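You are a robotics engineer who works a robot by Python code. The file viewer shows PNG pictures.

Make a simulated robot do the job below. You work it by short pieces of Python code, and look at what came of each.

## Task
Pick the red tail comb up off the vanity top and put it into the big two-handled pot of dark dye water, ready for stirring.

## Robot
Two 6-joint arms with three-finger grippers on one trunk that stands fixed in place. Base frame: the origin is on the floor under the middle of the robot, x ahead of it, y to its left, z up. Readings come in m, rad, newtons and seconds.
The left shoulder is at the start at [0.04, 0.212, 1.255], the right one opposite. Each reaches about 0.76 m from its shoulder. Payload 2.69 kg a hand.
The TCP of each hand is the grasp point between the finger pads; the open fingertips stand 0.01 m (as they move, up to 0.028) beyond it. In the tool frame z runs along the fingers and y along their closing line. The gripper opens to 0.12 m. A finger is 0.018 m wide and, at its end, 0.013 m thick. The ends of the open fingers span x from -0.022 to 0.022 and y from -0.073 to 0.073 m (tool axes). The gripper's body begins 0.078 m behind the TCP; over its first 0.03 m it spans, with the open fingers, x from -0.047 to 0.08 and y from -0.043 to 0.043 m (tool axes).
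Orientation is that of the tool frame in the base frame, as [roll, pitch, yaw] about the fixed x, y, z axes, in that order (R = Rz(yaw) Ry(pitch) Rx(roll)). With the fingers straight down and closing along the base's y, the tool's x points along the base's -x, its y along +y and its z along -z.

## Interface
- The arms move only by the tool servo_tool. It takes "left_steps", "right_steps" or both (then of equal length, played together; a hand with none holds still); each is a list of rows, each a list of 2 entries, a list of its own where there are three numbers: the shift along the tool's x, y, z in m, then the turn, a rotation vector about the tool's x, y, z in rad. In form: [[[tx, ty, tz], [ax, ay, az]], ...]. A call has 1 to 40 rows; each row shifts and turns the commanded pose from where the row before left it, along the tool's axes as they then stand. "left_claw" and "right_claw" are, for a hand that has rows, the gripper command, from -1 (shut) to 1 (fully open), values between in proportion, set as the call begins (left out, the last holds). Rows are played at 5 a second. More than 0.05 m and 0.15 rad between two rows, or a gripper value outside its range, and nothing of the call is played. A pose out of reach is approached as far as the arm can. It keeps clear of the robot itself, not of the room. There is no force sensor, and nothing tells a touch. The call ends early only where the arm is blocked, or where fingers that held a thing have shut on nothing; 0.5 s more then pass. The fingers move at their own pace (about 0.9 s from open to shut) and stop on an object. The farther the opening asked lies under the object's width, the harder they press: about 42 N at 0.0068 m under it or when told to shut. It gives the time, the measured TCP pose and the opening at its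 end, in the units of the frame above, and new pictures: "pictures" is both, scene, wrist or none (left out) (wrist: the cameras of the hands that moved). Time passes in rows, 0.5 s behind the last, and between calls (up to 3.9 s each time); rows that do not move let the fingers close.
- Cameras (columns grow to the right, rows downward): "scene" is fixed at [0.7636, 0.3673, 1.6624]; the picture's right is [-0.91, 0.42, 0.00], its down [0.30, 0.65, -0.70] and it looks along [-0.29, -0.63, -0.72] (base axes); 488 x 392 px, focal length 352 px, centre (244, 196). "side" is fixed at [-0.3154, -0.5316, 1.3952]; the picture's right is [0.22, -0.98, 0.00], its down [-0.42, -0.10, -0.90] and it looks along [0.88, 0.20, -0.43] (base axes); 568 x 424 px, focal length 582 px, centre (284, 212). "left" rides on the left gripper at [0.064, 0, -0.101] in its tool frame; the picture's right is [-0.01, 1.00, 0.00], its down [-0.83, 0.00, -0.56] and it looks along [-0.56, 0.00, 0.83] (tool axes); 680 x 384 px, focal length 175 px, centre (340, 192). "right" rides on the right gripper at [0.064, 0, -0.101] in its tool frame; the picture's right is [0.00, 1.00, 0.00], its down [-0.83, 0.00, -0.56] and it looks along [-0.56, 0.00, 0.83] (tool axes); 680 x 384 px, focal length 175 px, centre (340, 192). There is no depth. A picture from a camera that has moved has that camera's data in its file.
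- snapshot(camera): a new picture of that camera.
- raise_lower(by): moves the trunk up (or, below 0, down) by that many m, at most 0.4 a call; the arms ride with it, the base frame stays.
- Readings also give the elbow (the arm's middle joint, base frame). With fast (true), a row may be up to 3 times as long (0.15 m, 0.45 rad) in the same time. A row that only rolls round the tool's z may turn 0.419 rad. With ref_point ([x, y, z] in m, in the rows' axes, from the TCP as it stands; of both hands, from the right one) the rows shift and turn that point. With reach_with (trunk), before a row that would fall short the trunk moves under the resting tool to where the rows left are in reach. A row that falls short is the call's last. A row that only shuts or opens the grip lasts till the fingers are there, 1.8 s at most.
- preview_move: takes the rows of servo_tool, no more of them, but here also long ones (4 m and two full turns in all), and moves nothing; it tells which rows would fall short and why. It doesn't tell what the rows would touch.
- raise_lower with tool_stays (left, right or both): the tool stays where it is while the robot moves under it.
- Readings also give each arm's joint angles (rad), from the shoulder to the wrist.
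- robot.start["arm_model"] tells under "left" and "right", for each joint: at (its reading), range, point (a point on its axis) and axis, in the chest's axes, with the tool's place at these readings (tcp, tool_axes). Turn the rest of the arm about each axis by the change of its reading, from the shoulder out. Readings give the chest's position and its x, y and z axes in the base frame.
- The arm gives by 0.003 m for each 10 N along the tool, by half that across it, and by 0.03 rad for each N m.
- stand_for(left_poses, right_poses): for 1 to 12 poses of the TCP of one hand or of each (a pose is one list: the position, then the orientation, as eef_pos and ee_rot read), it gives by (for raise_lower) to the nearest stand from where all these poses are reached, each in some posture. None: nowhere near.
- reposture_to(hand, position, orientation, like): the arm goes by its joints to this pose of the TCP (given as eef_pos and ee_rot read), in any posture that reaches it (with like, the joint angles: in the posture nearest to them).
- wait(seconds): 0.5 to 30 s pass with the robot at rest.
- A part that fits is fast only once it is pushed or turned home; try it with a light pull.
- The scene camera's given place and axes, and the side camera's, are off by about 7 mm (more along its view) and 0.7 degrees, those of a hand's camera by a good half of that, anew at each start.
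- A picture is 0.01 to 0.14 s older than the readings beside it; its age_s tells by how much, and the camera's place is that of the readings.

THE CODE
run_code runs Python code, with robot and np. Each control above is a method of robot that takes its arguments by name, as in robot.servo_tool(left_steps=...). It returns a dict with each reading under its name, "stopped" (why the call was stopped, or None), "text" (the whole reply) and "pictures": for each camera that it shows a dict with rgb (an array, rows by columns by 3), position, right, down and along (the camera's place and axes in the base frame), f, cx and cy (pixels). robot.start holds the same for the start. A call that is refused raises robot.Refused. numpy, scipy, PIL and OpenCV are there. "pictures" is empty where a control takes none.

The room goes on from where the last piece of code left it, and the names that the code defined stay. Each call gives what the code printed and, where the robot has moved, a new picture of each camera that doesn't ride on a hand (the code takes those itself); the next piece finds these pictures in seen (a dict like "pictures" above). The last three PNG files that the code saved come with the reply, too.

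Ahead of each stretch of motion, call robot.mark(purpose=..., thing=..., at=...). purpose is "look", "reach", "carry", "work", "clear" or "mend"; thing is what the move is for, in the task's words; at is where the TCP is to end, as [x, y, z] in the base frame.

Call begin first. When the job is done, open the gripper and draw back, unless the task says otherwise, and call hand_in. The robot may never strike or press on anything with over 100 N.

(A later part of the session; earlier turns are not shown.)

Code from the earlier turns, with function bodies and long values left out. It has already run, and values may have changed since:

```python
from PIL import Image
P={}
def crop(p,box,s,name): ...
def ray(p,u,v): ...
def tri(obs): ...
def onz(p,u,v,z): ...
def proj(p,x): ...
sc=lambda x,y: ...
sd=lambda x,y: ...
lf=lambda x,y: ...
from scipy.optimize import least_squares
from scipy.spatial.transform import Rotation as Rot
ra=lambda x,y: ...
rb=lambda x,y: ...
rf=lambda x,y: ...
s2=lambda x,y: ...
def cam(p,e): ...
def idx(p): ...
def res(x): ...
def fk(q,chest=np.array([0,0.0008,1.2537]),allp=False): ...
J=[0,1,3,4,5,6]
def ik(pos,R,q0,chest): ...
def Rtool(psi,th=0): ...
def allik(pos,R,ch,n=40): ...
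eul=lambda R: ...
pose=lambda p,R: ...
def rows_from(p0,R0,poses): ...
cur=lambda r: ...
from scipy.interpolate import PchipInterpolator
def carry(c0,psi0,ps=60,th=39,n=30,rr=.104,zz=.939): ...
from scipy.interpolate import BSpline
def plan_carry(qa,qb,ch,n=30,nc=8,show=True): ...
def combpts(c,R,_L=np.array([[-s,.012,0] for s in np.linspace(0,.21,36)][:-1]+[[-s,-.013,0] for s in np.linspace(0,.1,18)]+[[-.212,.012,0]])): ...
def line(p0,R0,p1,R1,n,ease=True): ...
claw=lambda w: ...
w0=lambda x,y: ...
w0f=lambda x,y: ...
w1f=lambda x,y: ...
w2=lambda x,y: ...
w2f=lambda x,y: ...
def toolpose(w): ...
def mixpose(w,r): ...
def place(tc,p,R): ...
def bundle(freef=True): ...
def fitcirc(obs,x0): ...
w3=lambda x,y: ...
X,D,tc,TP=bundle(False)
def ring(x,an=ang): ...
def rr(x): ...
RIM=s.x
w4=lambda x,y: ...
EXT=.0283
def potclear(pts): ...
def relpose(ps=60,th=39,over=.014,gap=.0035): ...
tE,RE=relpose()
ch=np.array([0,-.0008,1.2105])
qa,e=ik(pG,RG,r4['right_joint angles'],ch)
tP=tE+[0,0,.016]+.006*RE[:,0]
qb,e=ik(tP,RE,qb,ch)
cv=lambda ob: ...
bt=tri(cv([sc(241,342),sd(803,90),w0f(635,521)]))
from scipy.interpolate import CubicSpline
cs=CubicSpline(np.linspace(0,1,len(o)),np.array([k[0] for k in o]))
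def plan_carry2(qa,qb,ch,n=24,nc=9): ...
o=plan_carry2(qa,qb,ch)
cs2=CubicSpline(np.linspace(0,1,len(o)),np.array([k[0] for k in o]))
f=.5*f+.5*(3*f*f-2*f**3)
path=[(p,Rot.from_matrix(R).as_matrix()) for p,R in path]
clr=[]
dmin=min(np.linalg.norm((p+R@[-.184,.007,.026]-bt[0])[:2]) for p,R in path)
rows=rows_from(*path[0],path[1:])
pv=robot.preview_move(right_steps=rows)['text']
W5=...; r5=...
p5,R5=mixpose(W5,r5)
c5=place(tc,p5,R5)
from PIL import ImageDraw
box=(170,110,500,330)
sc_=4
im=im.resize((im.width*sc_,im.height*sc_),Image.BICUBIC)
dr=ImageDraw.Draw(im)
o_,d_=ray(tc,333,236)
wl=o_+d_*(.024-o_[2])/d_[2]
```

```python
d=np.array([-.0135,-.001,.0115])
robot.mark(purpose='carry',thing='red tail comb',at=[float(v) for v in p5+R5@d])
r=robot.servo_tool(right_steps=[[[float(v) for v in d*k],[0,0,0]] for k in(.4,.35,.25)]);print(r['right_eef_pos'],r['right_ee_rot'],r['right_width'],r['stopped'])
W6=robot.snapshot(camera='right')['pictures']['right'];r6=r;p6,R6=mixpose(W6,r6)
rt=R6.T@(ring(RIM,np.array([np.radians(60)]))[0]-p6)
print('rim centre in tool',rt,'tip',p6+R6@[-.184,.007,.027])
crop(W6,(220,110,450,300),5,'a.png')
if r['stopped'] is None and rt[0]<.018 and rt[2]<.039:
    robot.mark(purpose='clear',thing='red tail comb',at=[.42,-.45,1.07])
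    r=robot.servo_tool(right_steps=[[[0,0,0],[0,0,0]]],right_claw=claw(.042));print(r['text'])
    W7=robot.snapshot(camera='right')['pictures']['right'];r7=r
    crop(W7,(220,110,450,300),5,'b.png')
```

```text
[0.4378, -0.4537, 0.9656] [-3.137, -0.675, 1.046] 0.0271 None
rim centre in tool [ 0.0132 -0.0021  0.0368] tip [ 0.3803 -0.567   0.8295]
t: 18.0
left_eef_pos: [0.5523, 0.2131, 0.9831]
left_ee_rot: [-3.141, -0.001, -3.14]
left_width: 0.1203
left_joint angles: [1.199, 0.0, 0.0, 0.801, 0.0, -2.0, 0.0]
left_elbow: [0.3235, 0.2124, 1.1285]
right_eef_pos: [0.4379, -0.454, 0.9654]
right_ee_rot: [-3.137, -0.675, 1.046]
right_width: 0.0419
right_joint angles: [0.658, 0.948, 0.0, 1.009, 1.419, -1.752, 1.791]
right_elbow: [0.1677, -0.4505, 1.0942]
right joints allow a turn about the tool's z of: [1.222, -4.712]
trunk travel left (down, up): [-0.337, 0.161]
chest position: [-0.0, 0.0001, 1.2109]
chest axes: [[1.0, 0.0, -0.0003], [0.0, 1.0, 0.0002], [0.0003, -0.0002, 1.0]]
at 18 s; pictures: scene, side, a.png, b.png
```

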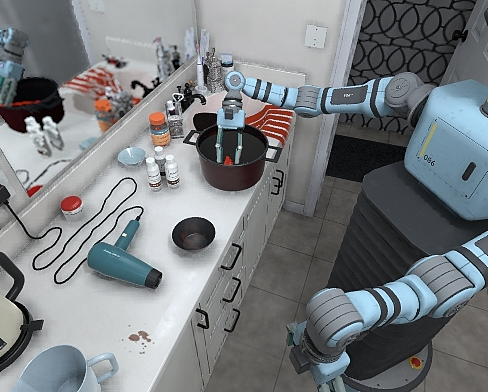

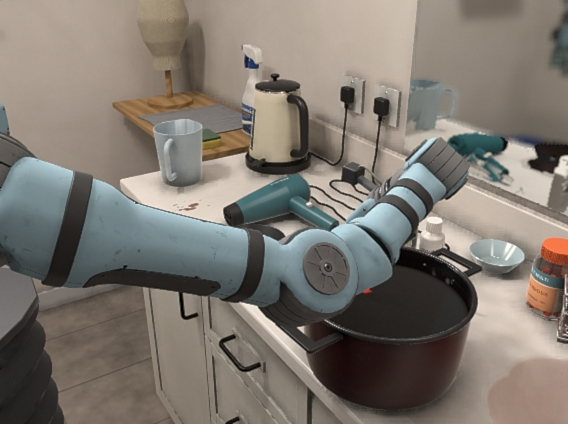

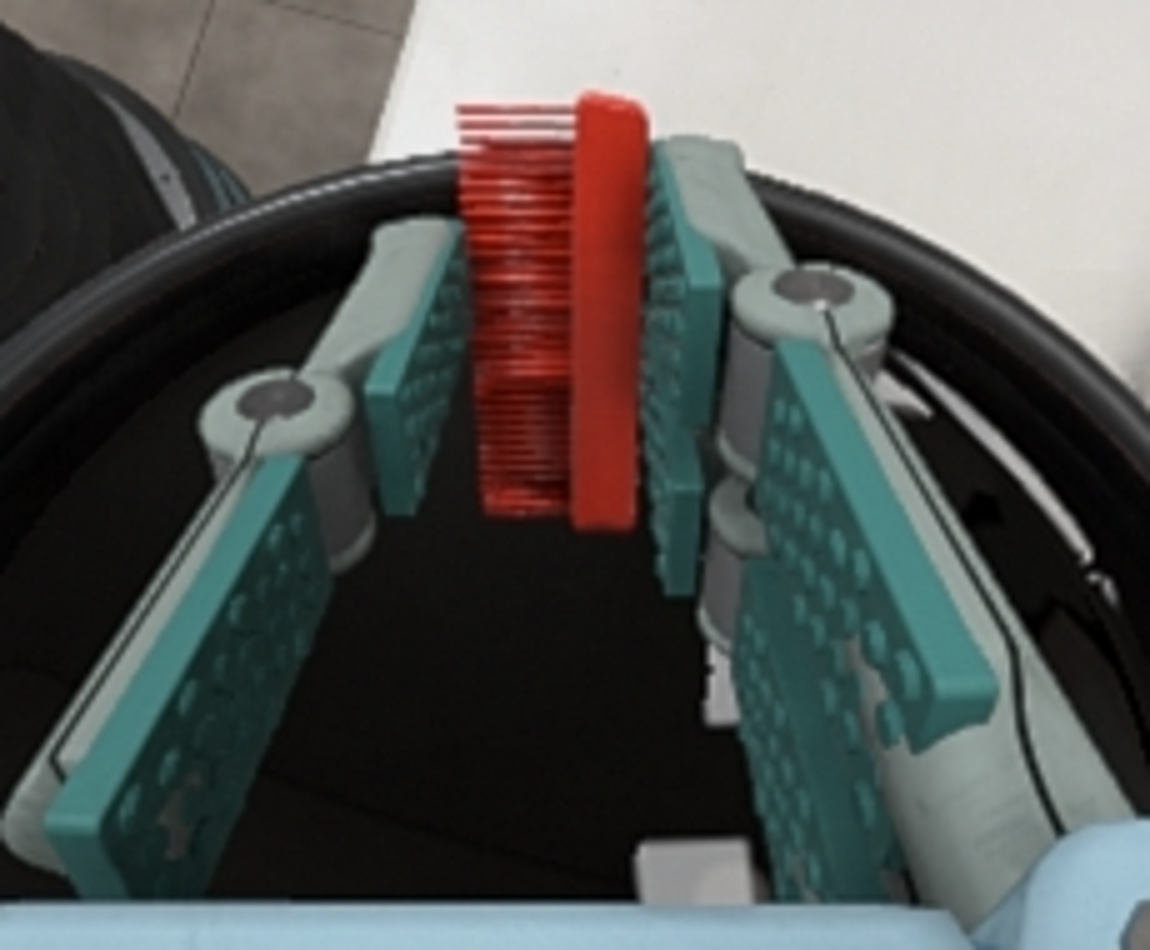

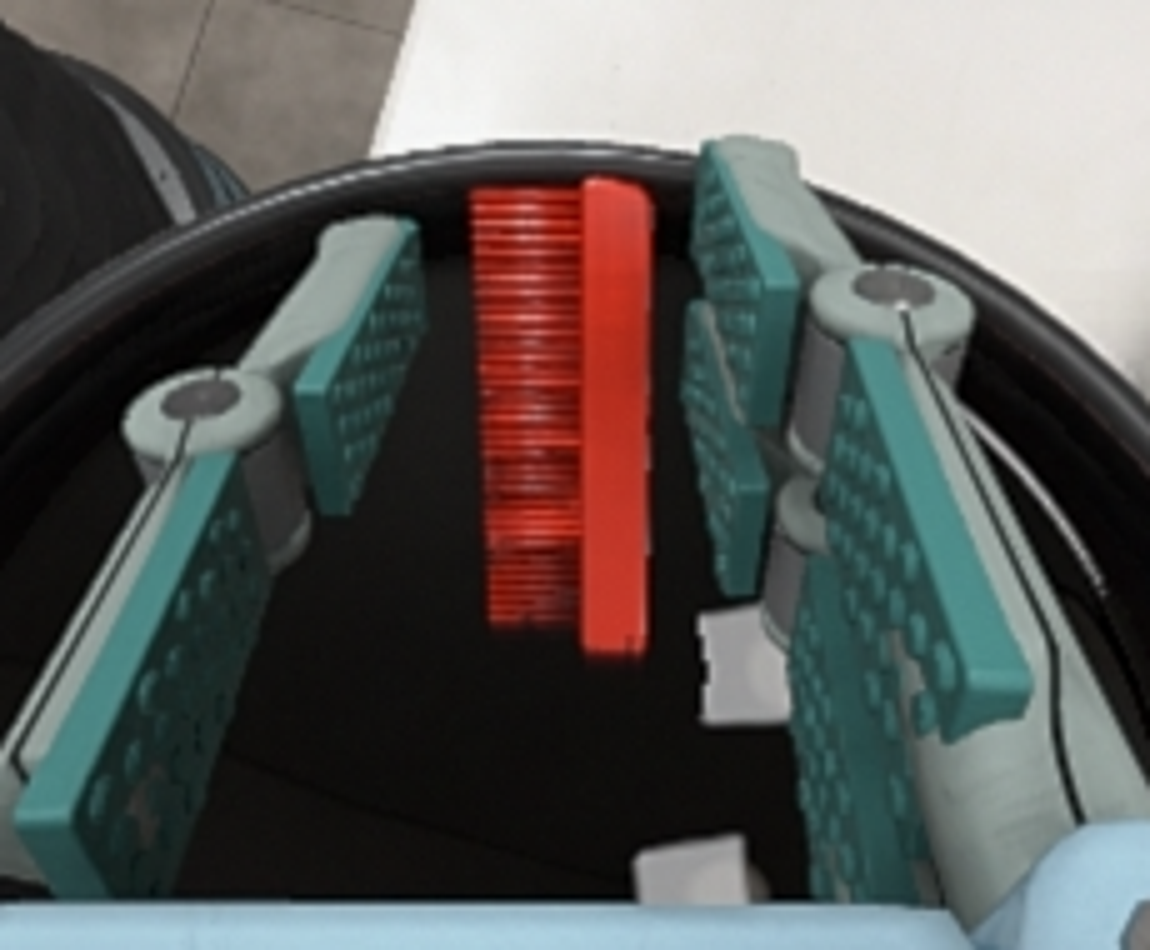

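```python
s=robot.snapshot(camera='right');print(s.get('t'));W8=s['pictures']['right'];crop(W8,(220,110,450,300),5,'a.png')
p7,R7=mixpose(W7,r7);q=np.array(r7['right_joint angles'])
K=np.array([[*p7,1.046,.675],[*(p7-.025*R7[:,2]+[0,0,.008]),1.046,.675],[.465,-.445,1.04,1.03,.56],[.51,-.41,1.075,1.0,.33]])
fr=PchipInterpolator([0,.25,.6,1],K)
back=[(k[:3],Rtool(k[3],k[4])) for k in fr(np.linspace(0,1,9)[1:])]
for p,R in back:
    q,e=ik(p,R,q,ch);print(p,q[J].round(2),round(e,4))
```

```text
None
[ 0.4313 -0.4643  0.9786] [ 0.68  0.98  0.99  1.43 -1.78  1.78] 0.0
[ 0.4301 -0.4678  0.993 ] [ 0.72  0.99  0.99  1.43 -1.81  1.79] 0.0
[ 0.4373 -0.4633  1.0099] [ 0.79  0.97  1.    1.37 -1.86  1.84] 0.0
[ 0.4527 -0.4533  1.0277] [ 0.9   0.9   1.01  1.23 -1.93  1.89] 0.0
[ 0.4676 -0.4431  1.0426] [ 1.01  0.83  1.    1.09 -2.    1.92] 0.0
[ 0.4812 -0.4331  1.0551] [ 1.07  0.77  0.98  0.97 -2.01  1.93] 0.0115
[ 0.4953 -0.422   1.066 ] [ 1.31  0.64  0.69  0.64 -2.01  1.79] 0.018
[ 0.51  -0.41   1.075] [ 1.41  0.55  0.6   0.46 -2.01  1.79] 0.0147
at 19 s; pictures: a.png
```

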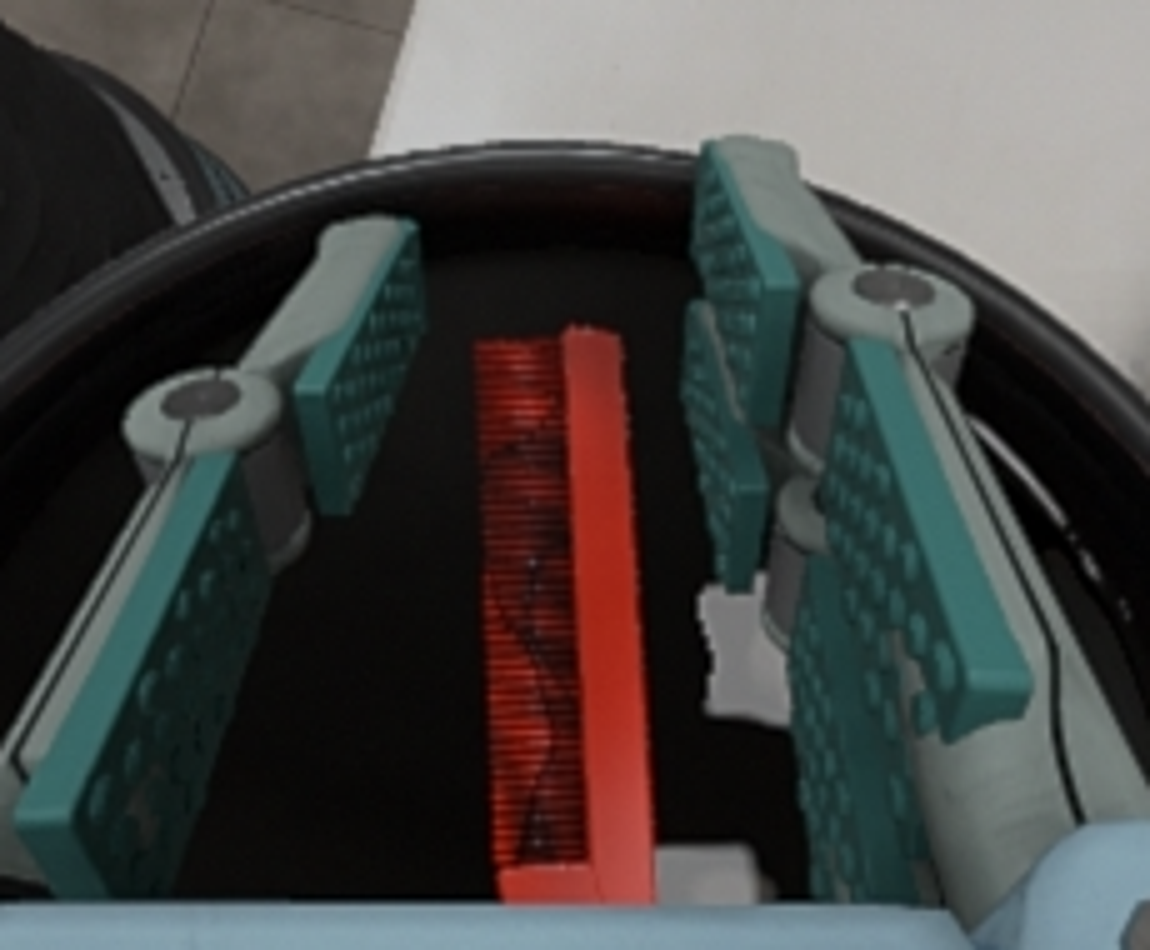

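```python
q=np.array(r7['right_joint angles'])
K=np.array([[*p7,1.046,.675],[*(p7-.018*R7[:,2]+[0,0,.016]),1.03,.675],[.432,-.478,1.085,.90,.675]])
fr=PchipInterpolator([0,.25,1],K)
back=[(k[:3],Rtool(k[3],k[4])) for k in fr([.11,.25,.42,.6,.77,.9,1])]
for p,R in back:
    q,e=ik(p,R,q,ch);print(p,q[J].round(2),round(e,4))
rows=rows_from(p7,R7,back)
pv=robot.preview_move(right_steps=rows)['text'];print(pv)
if 'would fall short' not in pv:
    robot.mark(purpose='clear',thing='red tail comb',at=[float(v) for v in back[-1][0]])
    r=robot.servo_tool(right_steps=rows[:2]);print(r['stopped'])
    r=robot.servo_tool(right_steps=rows[2:],right_claw=1);print(r['text'])
    W9=robot.snapshot(camera='right')['pictures']['right'];crop(W9,(0,0,680,384),2,'a.png')
    S9=robot.snapshot(camera='side')['pictures']['side'];crop(S9,(200,200,500,424),4,'b.png')
    C9=robot.snapshot(camera='scene')['pictures']['scene'];crop(C9,(130,100,310,270),6,'c.png')
```

```text
[ 0.4347 -0.459   0.9787] [ 0.68  0.97  1.02  1.43 -1.77  1.81] 0.0
[ 0.4323 -0.464   0.9956] [ 0.7   0.99  1.02  1.44 -1.8   1.84] 0.0
[ 0.4322 -0.4685  1.0159] [ 0.75  1.01  1.03  1.44 -1.83  1.87] 0.0
[ 0.4321 -0.4727  1.0374] [ 0.8   1.02  1.04  1.43 -1.87  1.92] 0.0
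[ 0.432  -0.4758  1.0577] [ 0.85  1.04  1.05  1.42 -1.9   1.98] 0.0
[ 0.432  -0.4774  1.0731] [ 0.88  1.05  1.07  1.42 -1.91  2.03] 0.0
[ 0.432 -0.478  1.085] [ 0.9   1.05  1.08  1.42 -1.93  2.07] 0.0
every row is in reach
None
t: 21.0
left_eef_pos: [0.5521, 0.2131, 0.9832]
left_ee_rot: [-3.141, -0.001, -3.14]
left_width: 0.1203
left_joint angles: [1.199, 0.0, 0.0, 0.801, 0.0, -2.0, 0.0]
left_elbow: [0.3235, 0.2124, 1.1285]
right_eef_pos: [0.4289, -0.4753, 1.0866]
right_ee_rot: [-3.139, -0.679, 0.901]
right_width: 0.1195
right_joint angles: [0.888, 1.065, 0.0, 1.098, 1.442, -1.92, 2.077]
right_elbow: [0.1675, -0.4691, 1.1413]
right joints allow a turn about the tool's z of: [0.873, -5.061]
trunk travel left (down, up): [-0.337, 0.161]
chest position: [-0.0001, 0.0001, 1.2109]
chest axes: [[1.0, 0.0, -0.0001], [0.0, 1.0, 0.0002], [0.0001, -0.0002, 1.0]]
at 21 s; pictures: scene, side, a.png, b.png, c.png
```

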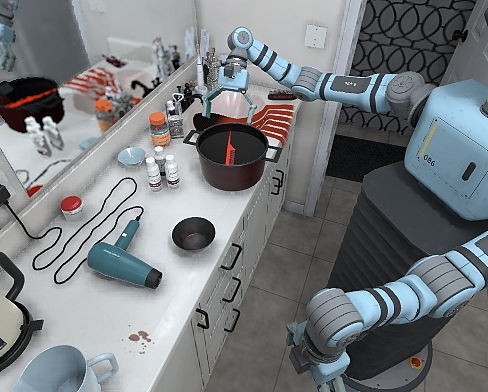

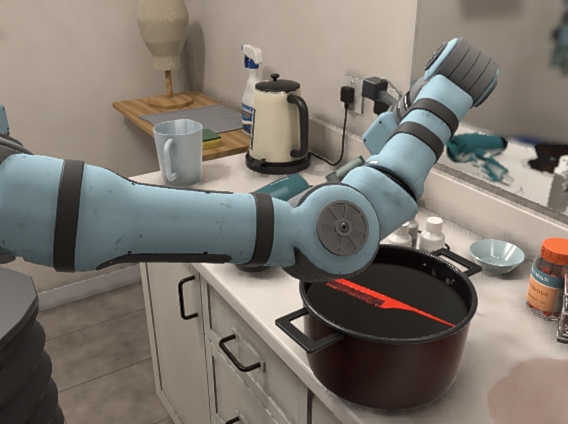

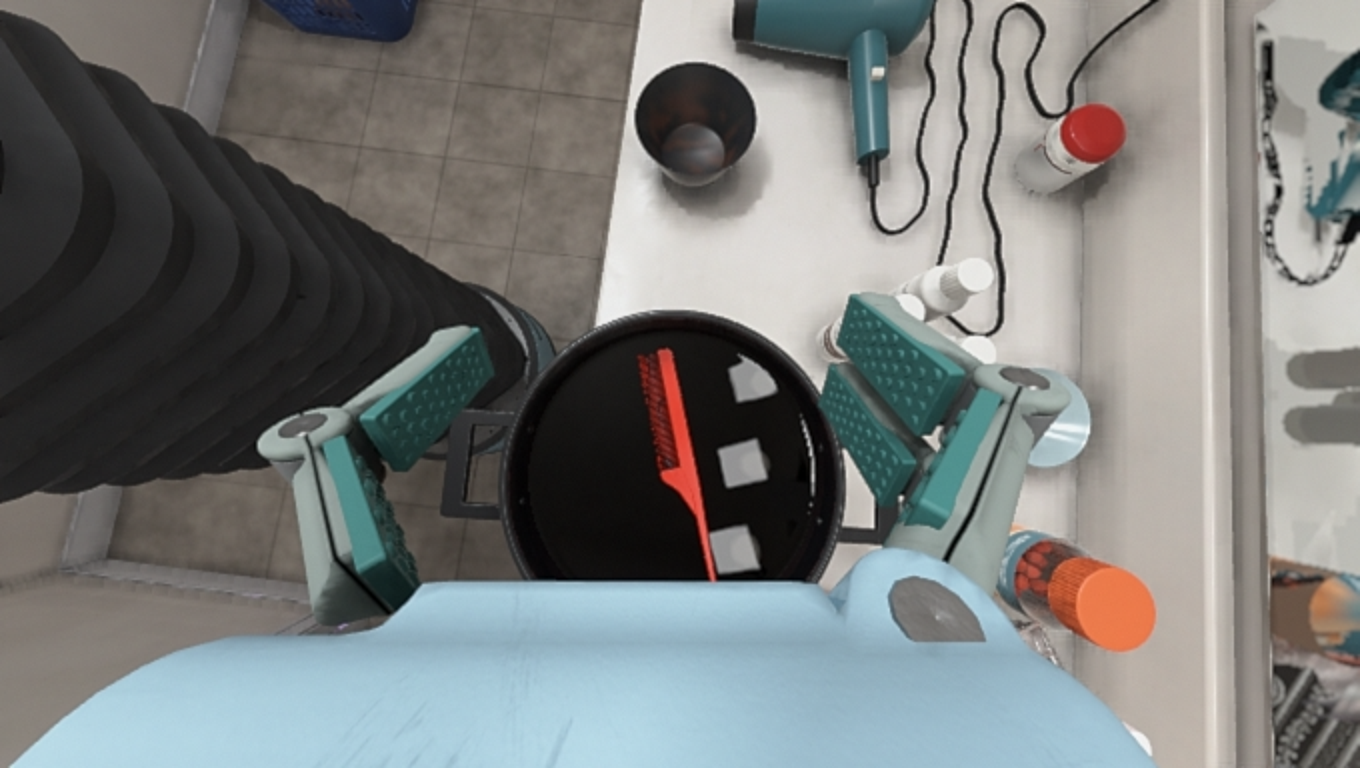

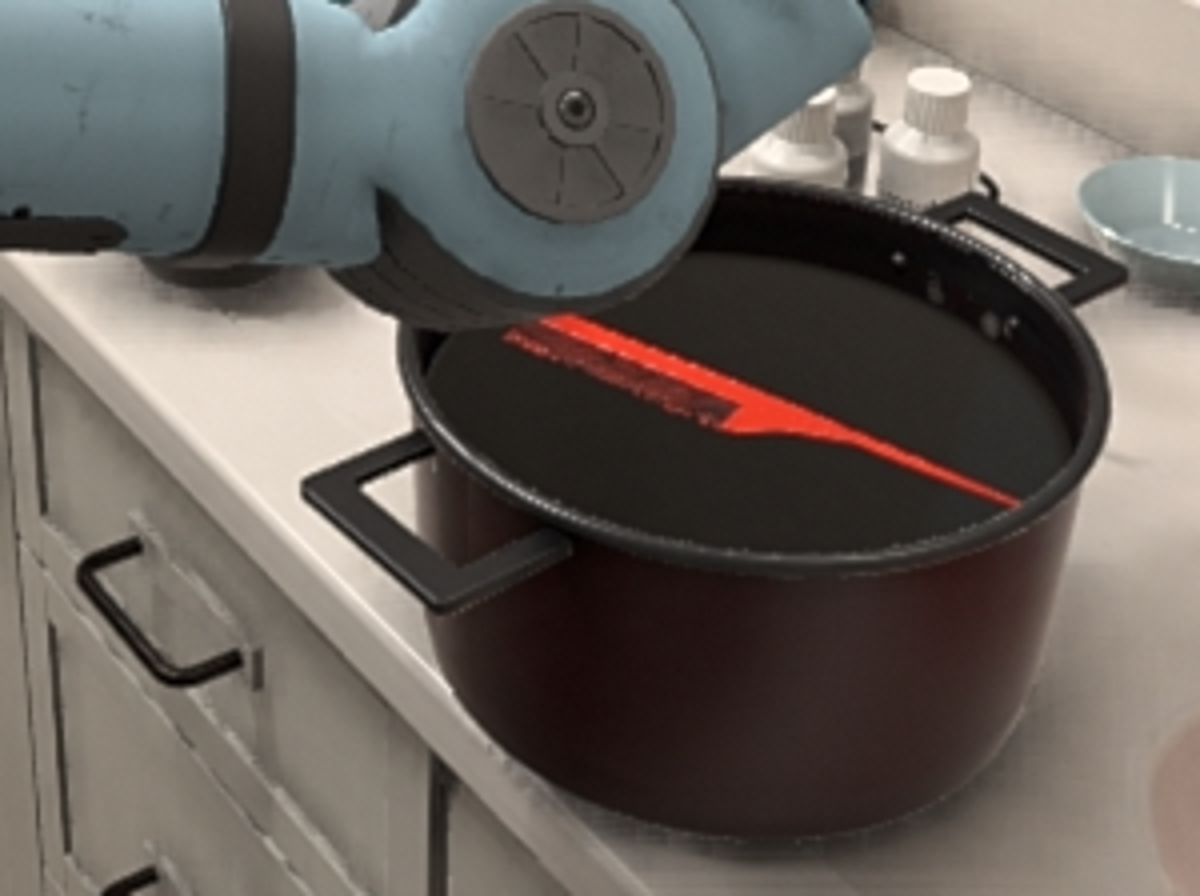

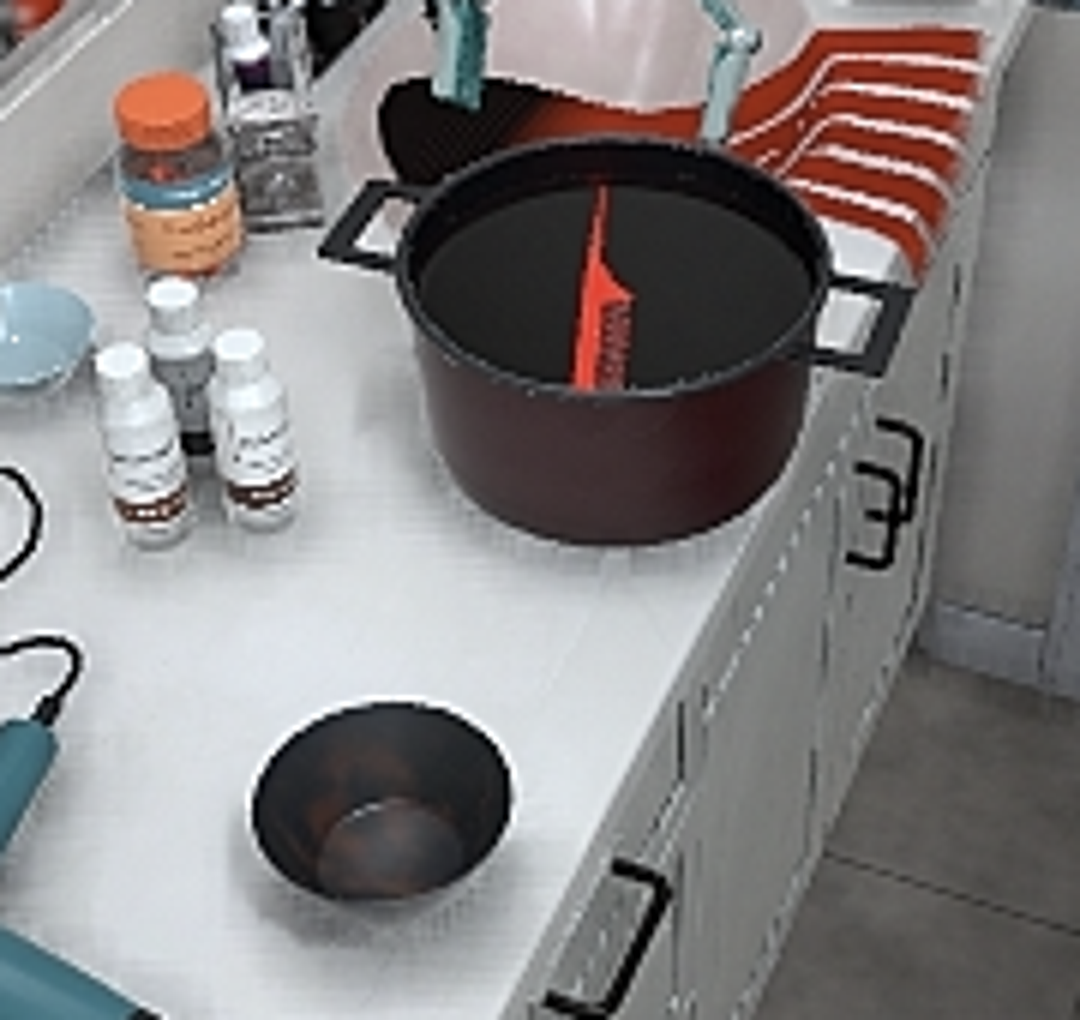

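```python
S10=robot.snapshot(camera='side')['pictures']['side'];crop(S10,(200,200,500,424),4,'b.png')
def redc(p):
    a=p['rgb'][270:335,310:470].astype(int);m=(a[...,0]>150)&(a[...,1]<80);ys,xs=np.nonzero(m);return m.sum(),onz(D[id(P['side'])],310+xs.mean(),270+ys.mean(),.918)
print(redc(S9),redc(S10))
```

```text
(np.int64(508), array([ 0.4052, -0.5255,  0.918 ])) (np.int64(513), array([ 0.4048, -0.5264,  0.918 ]))
at 21 s; pictures: b.png
```

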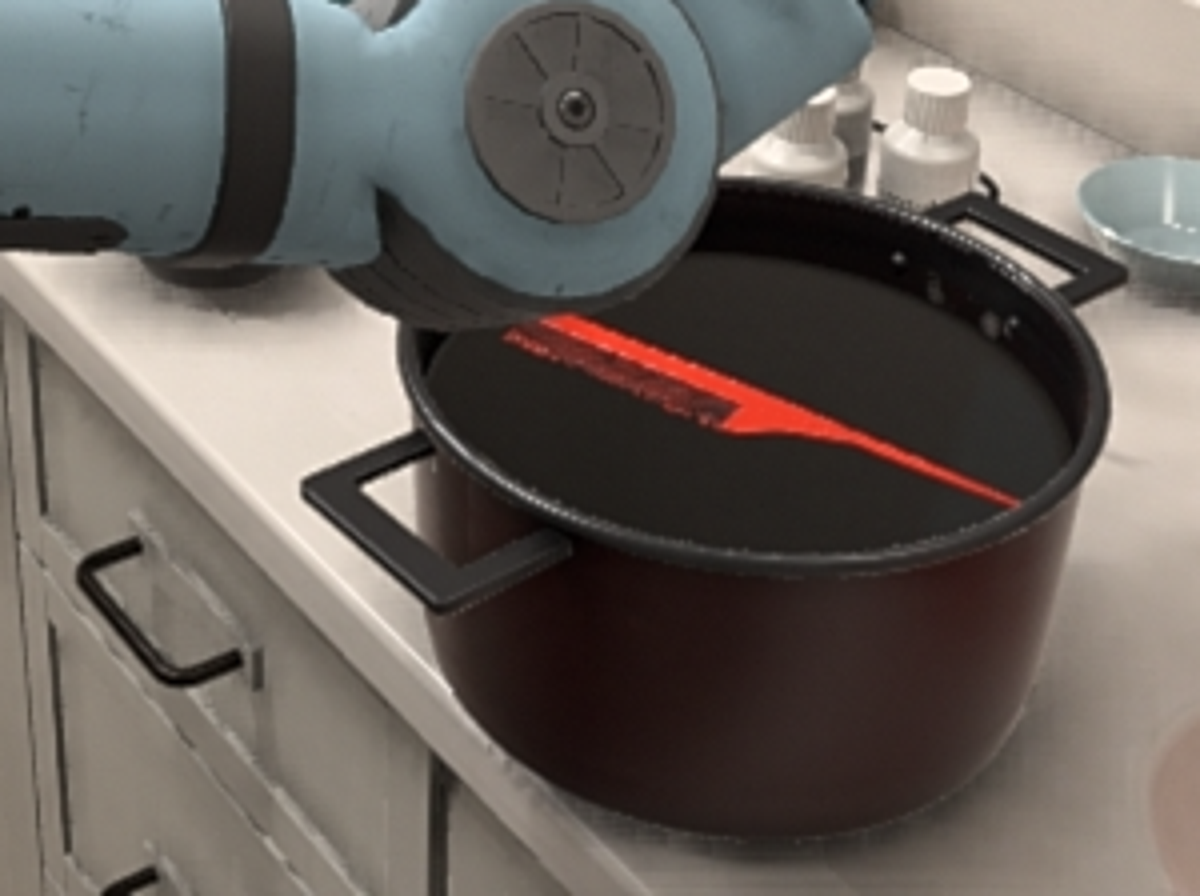

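Request:
hand_in()

```text
Handed in.
```

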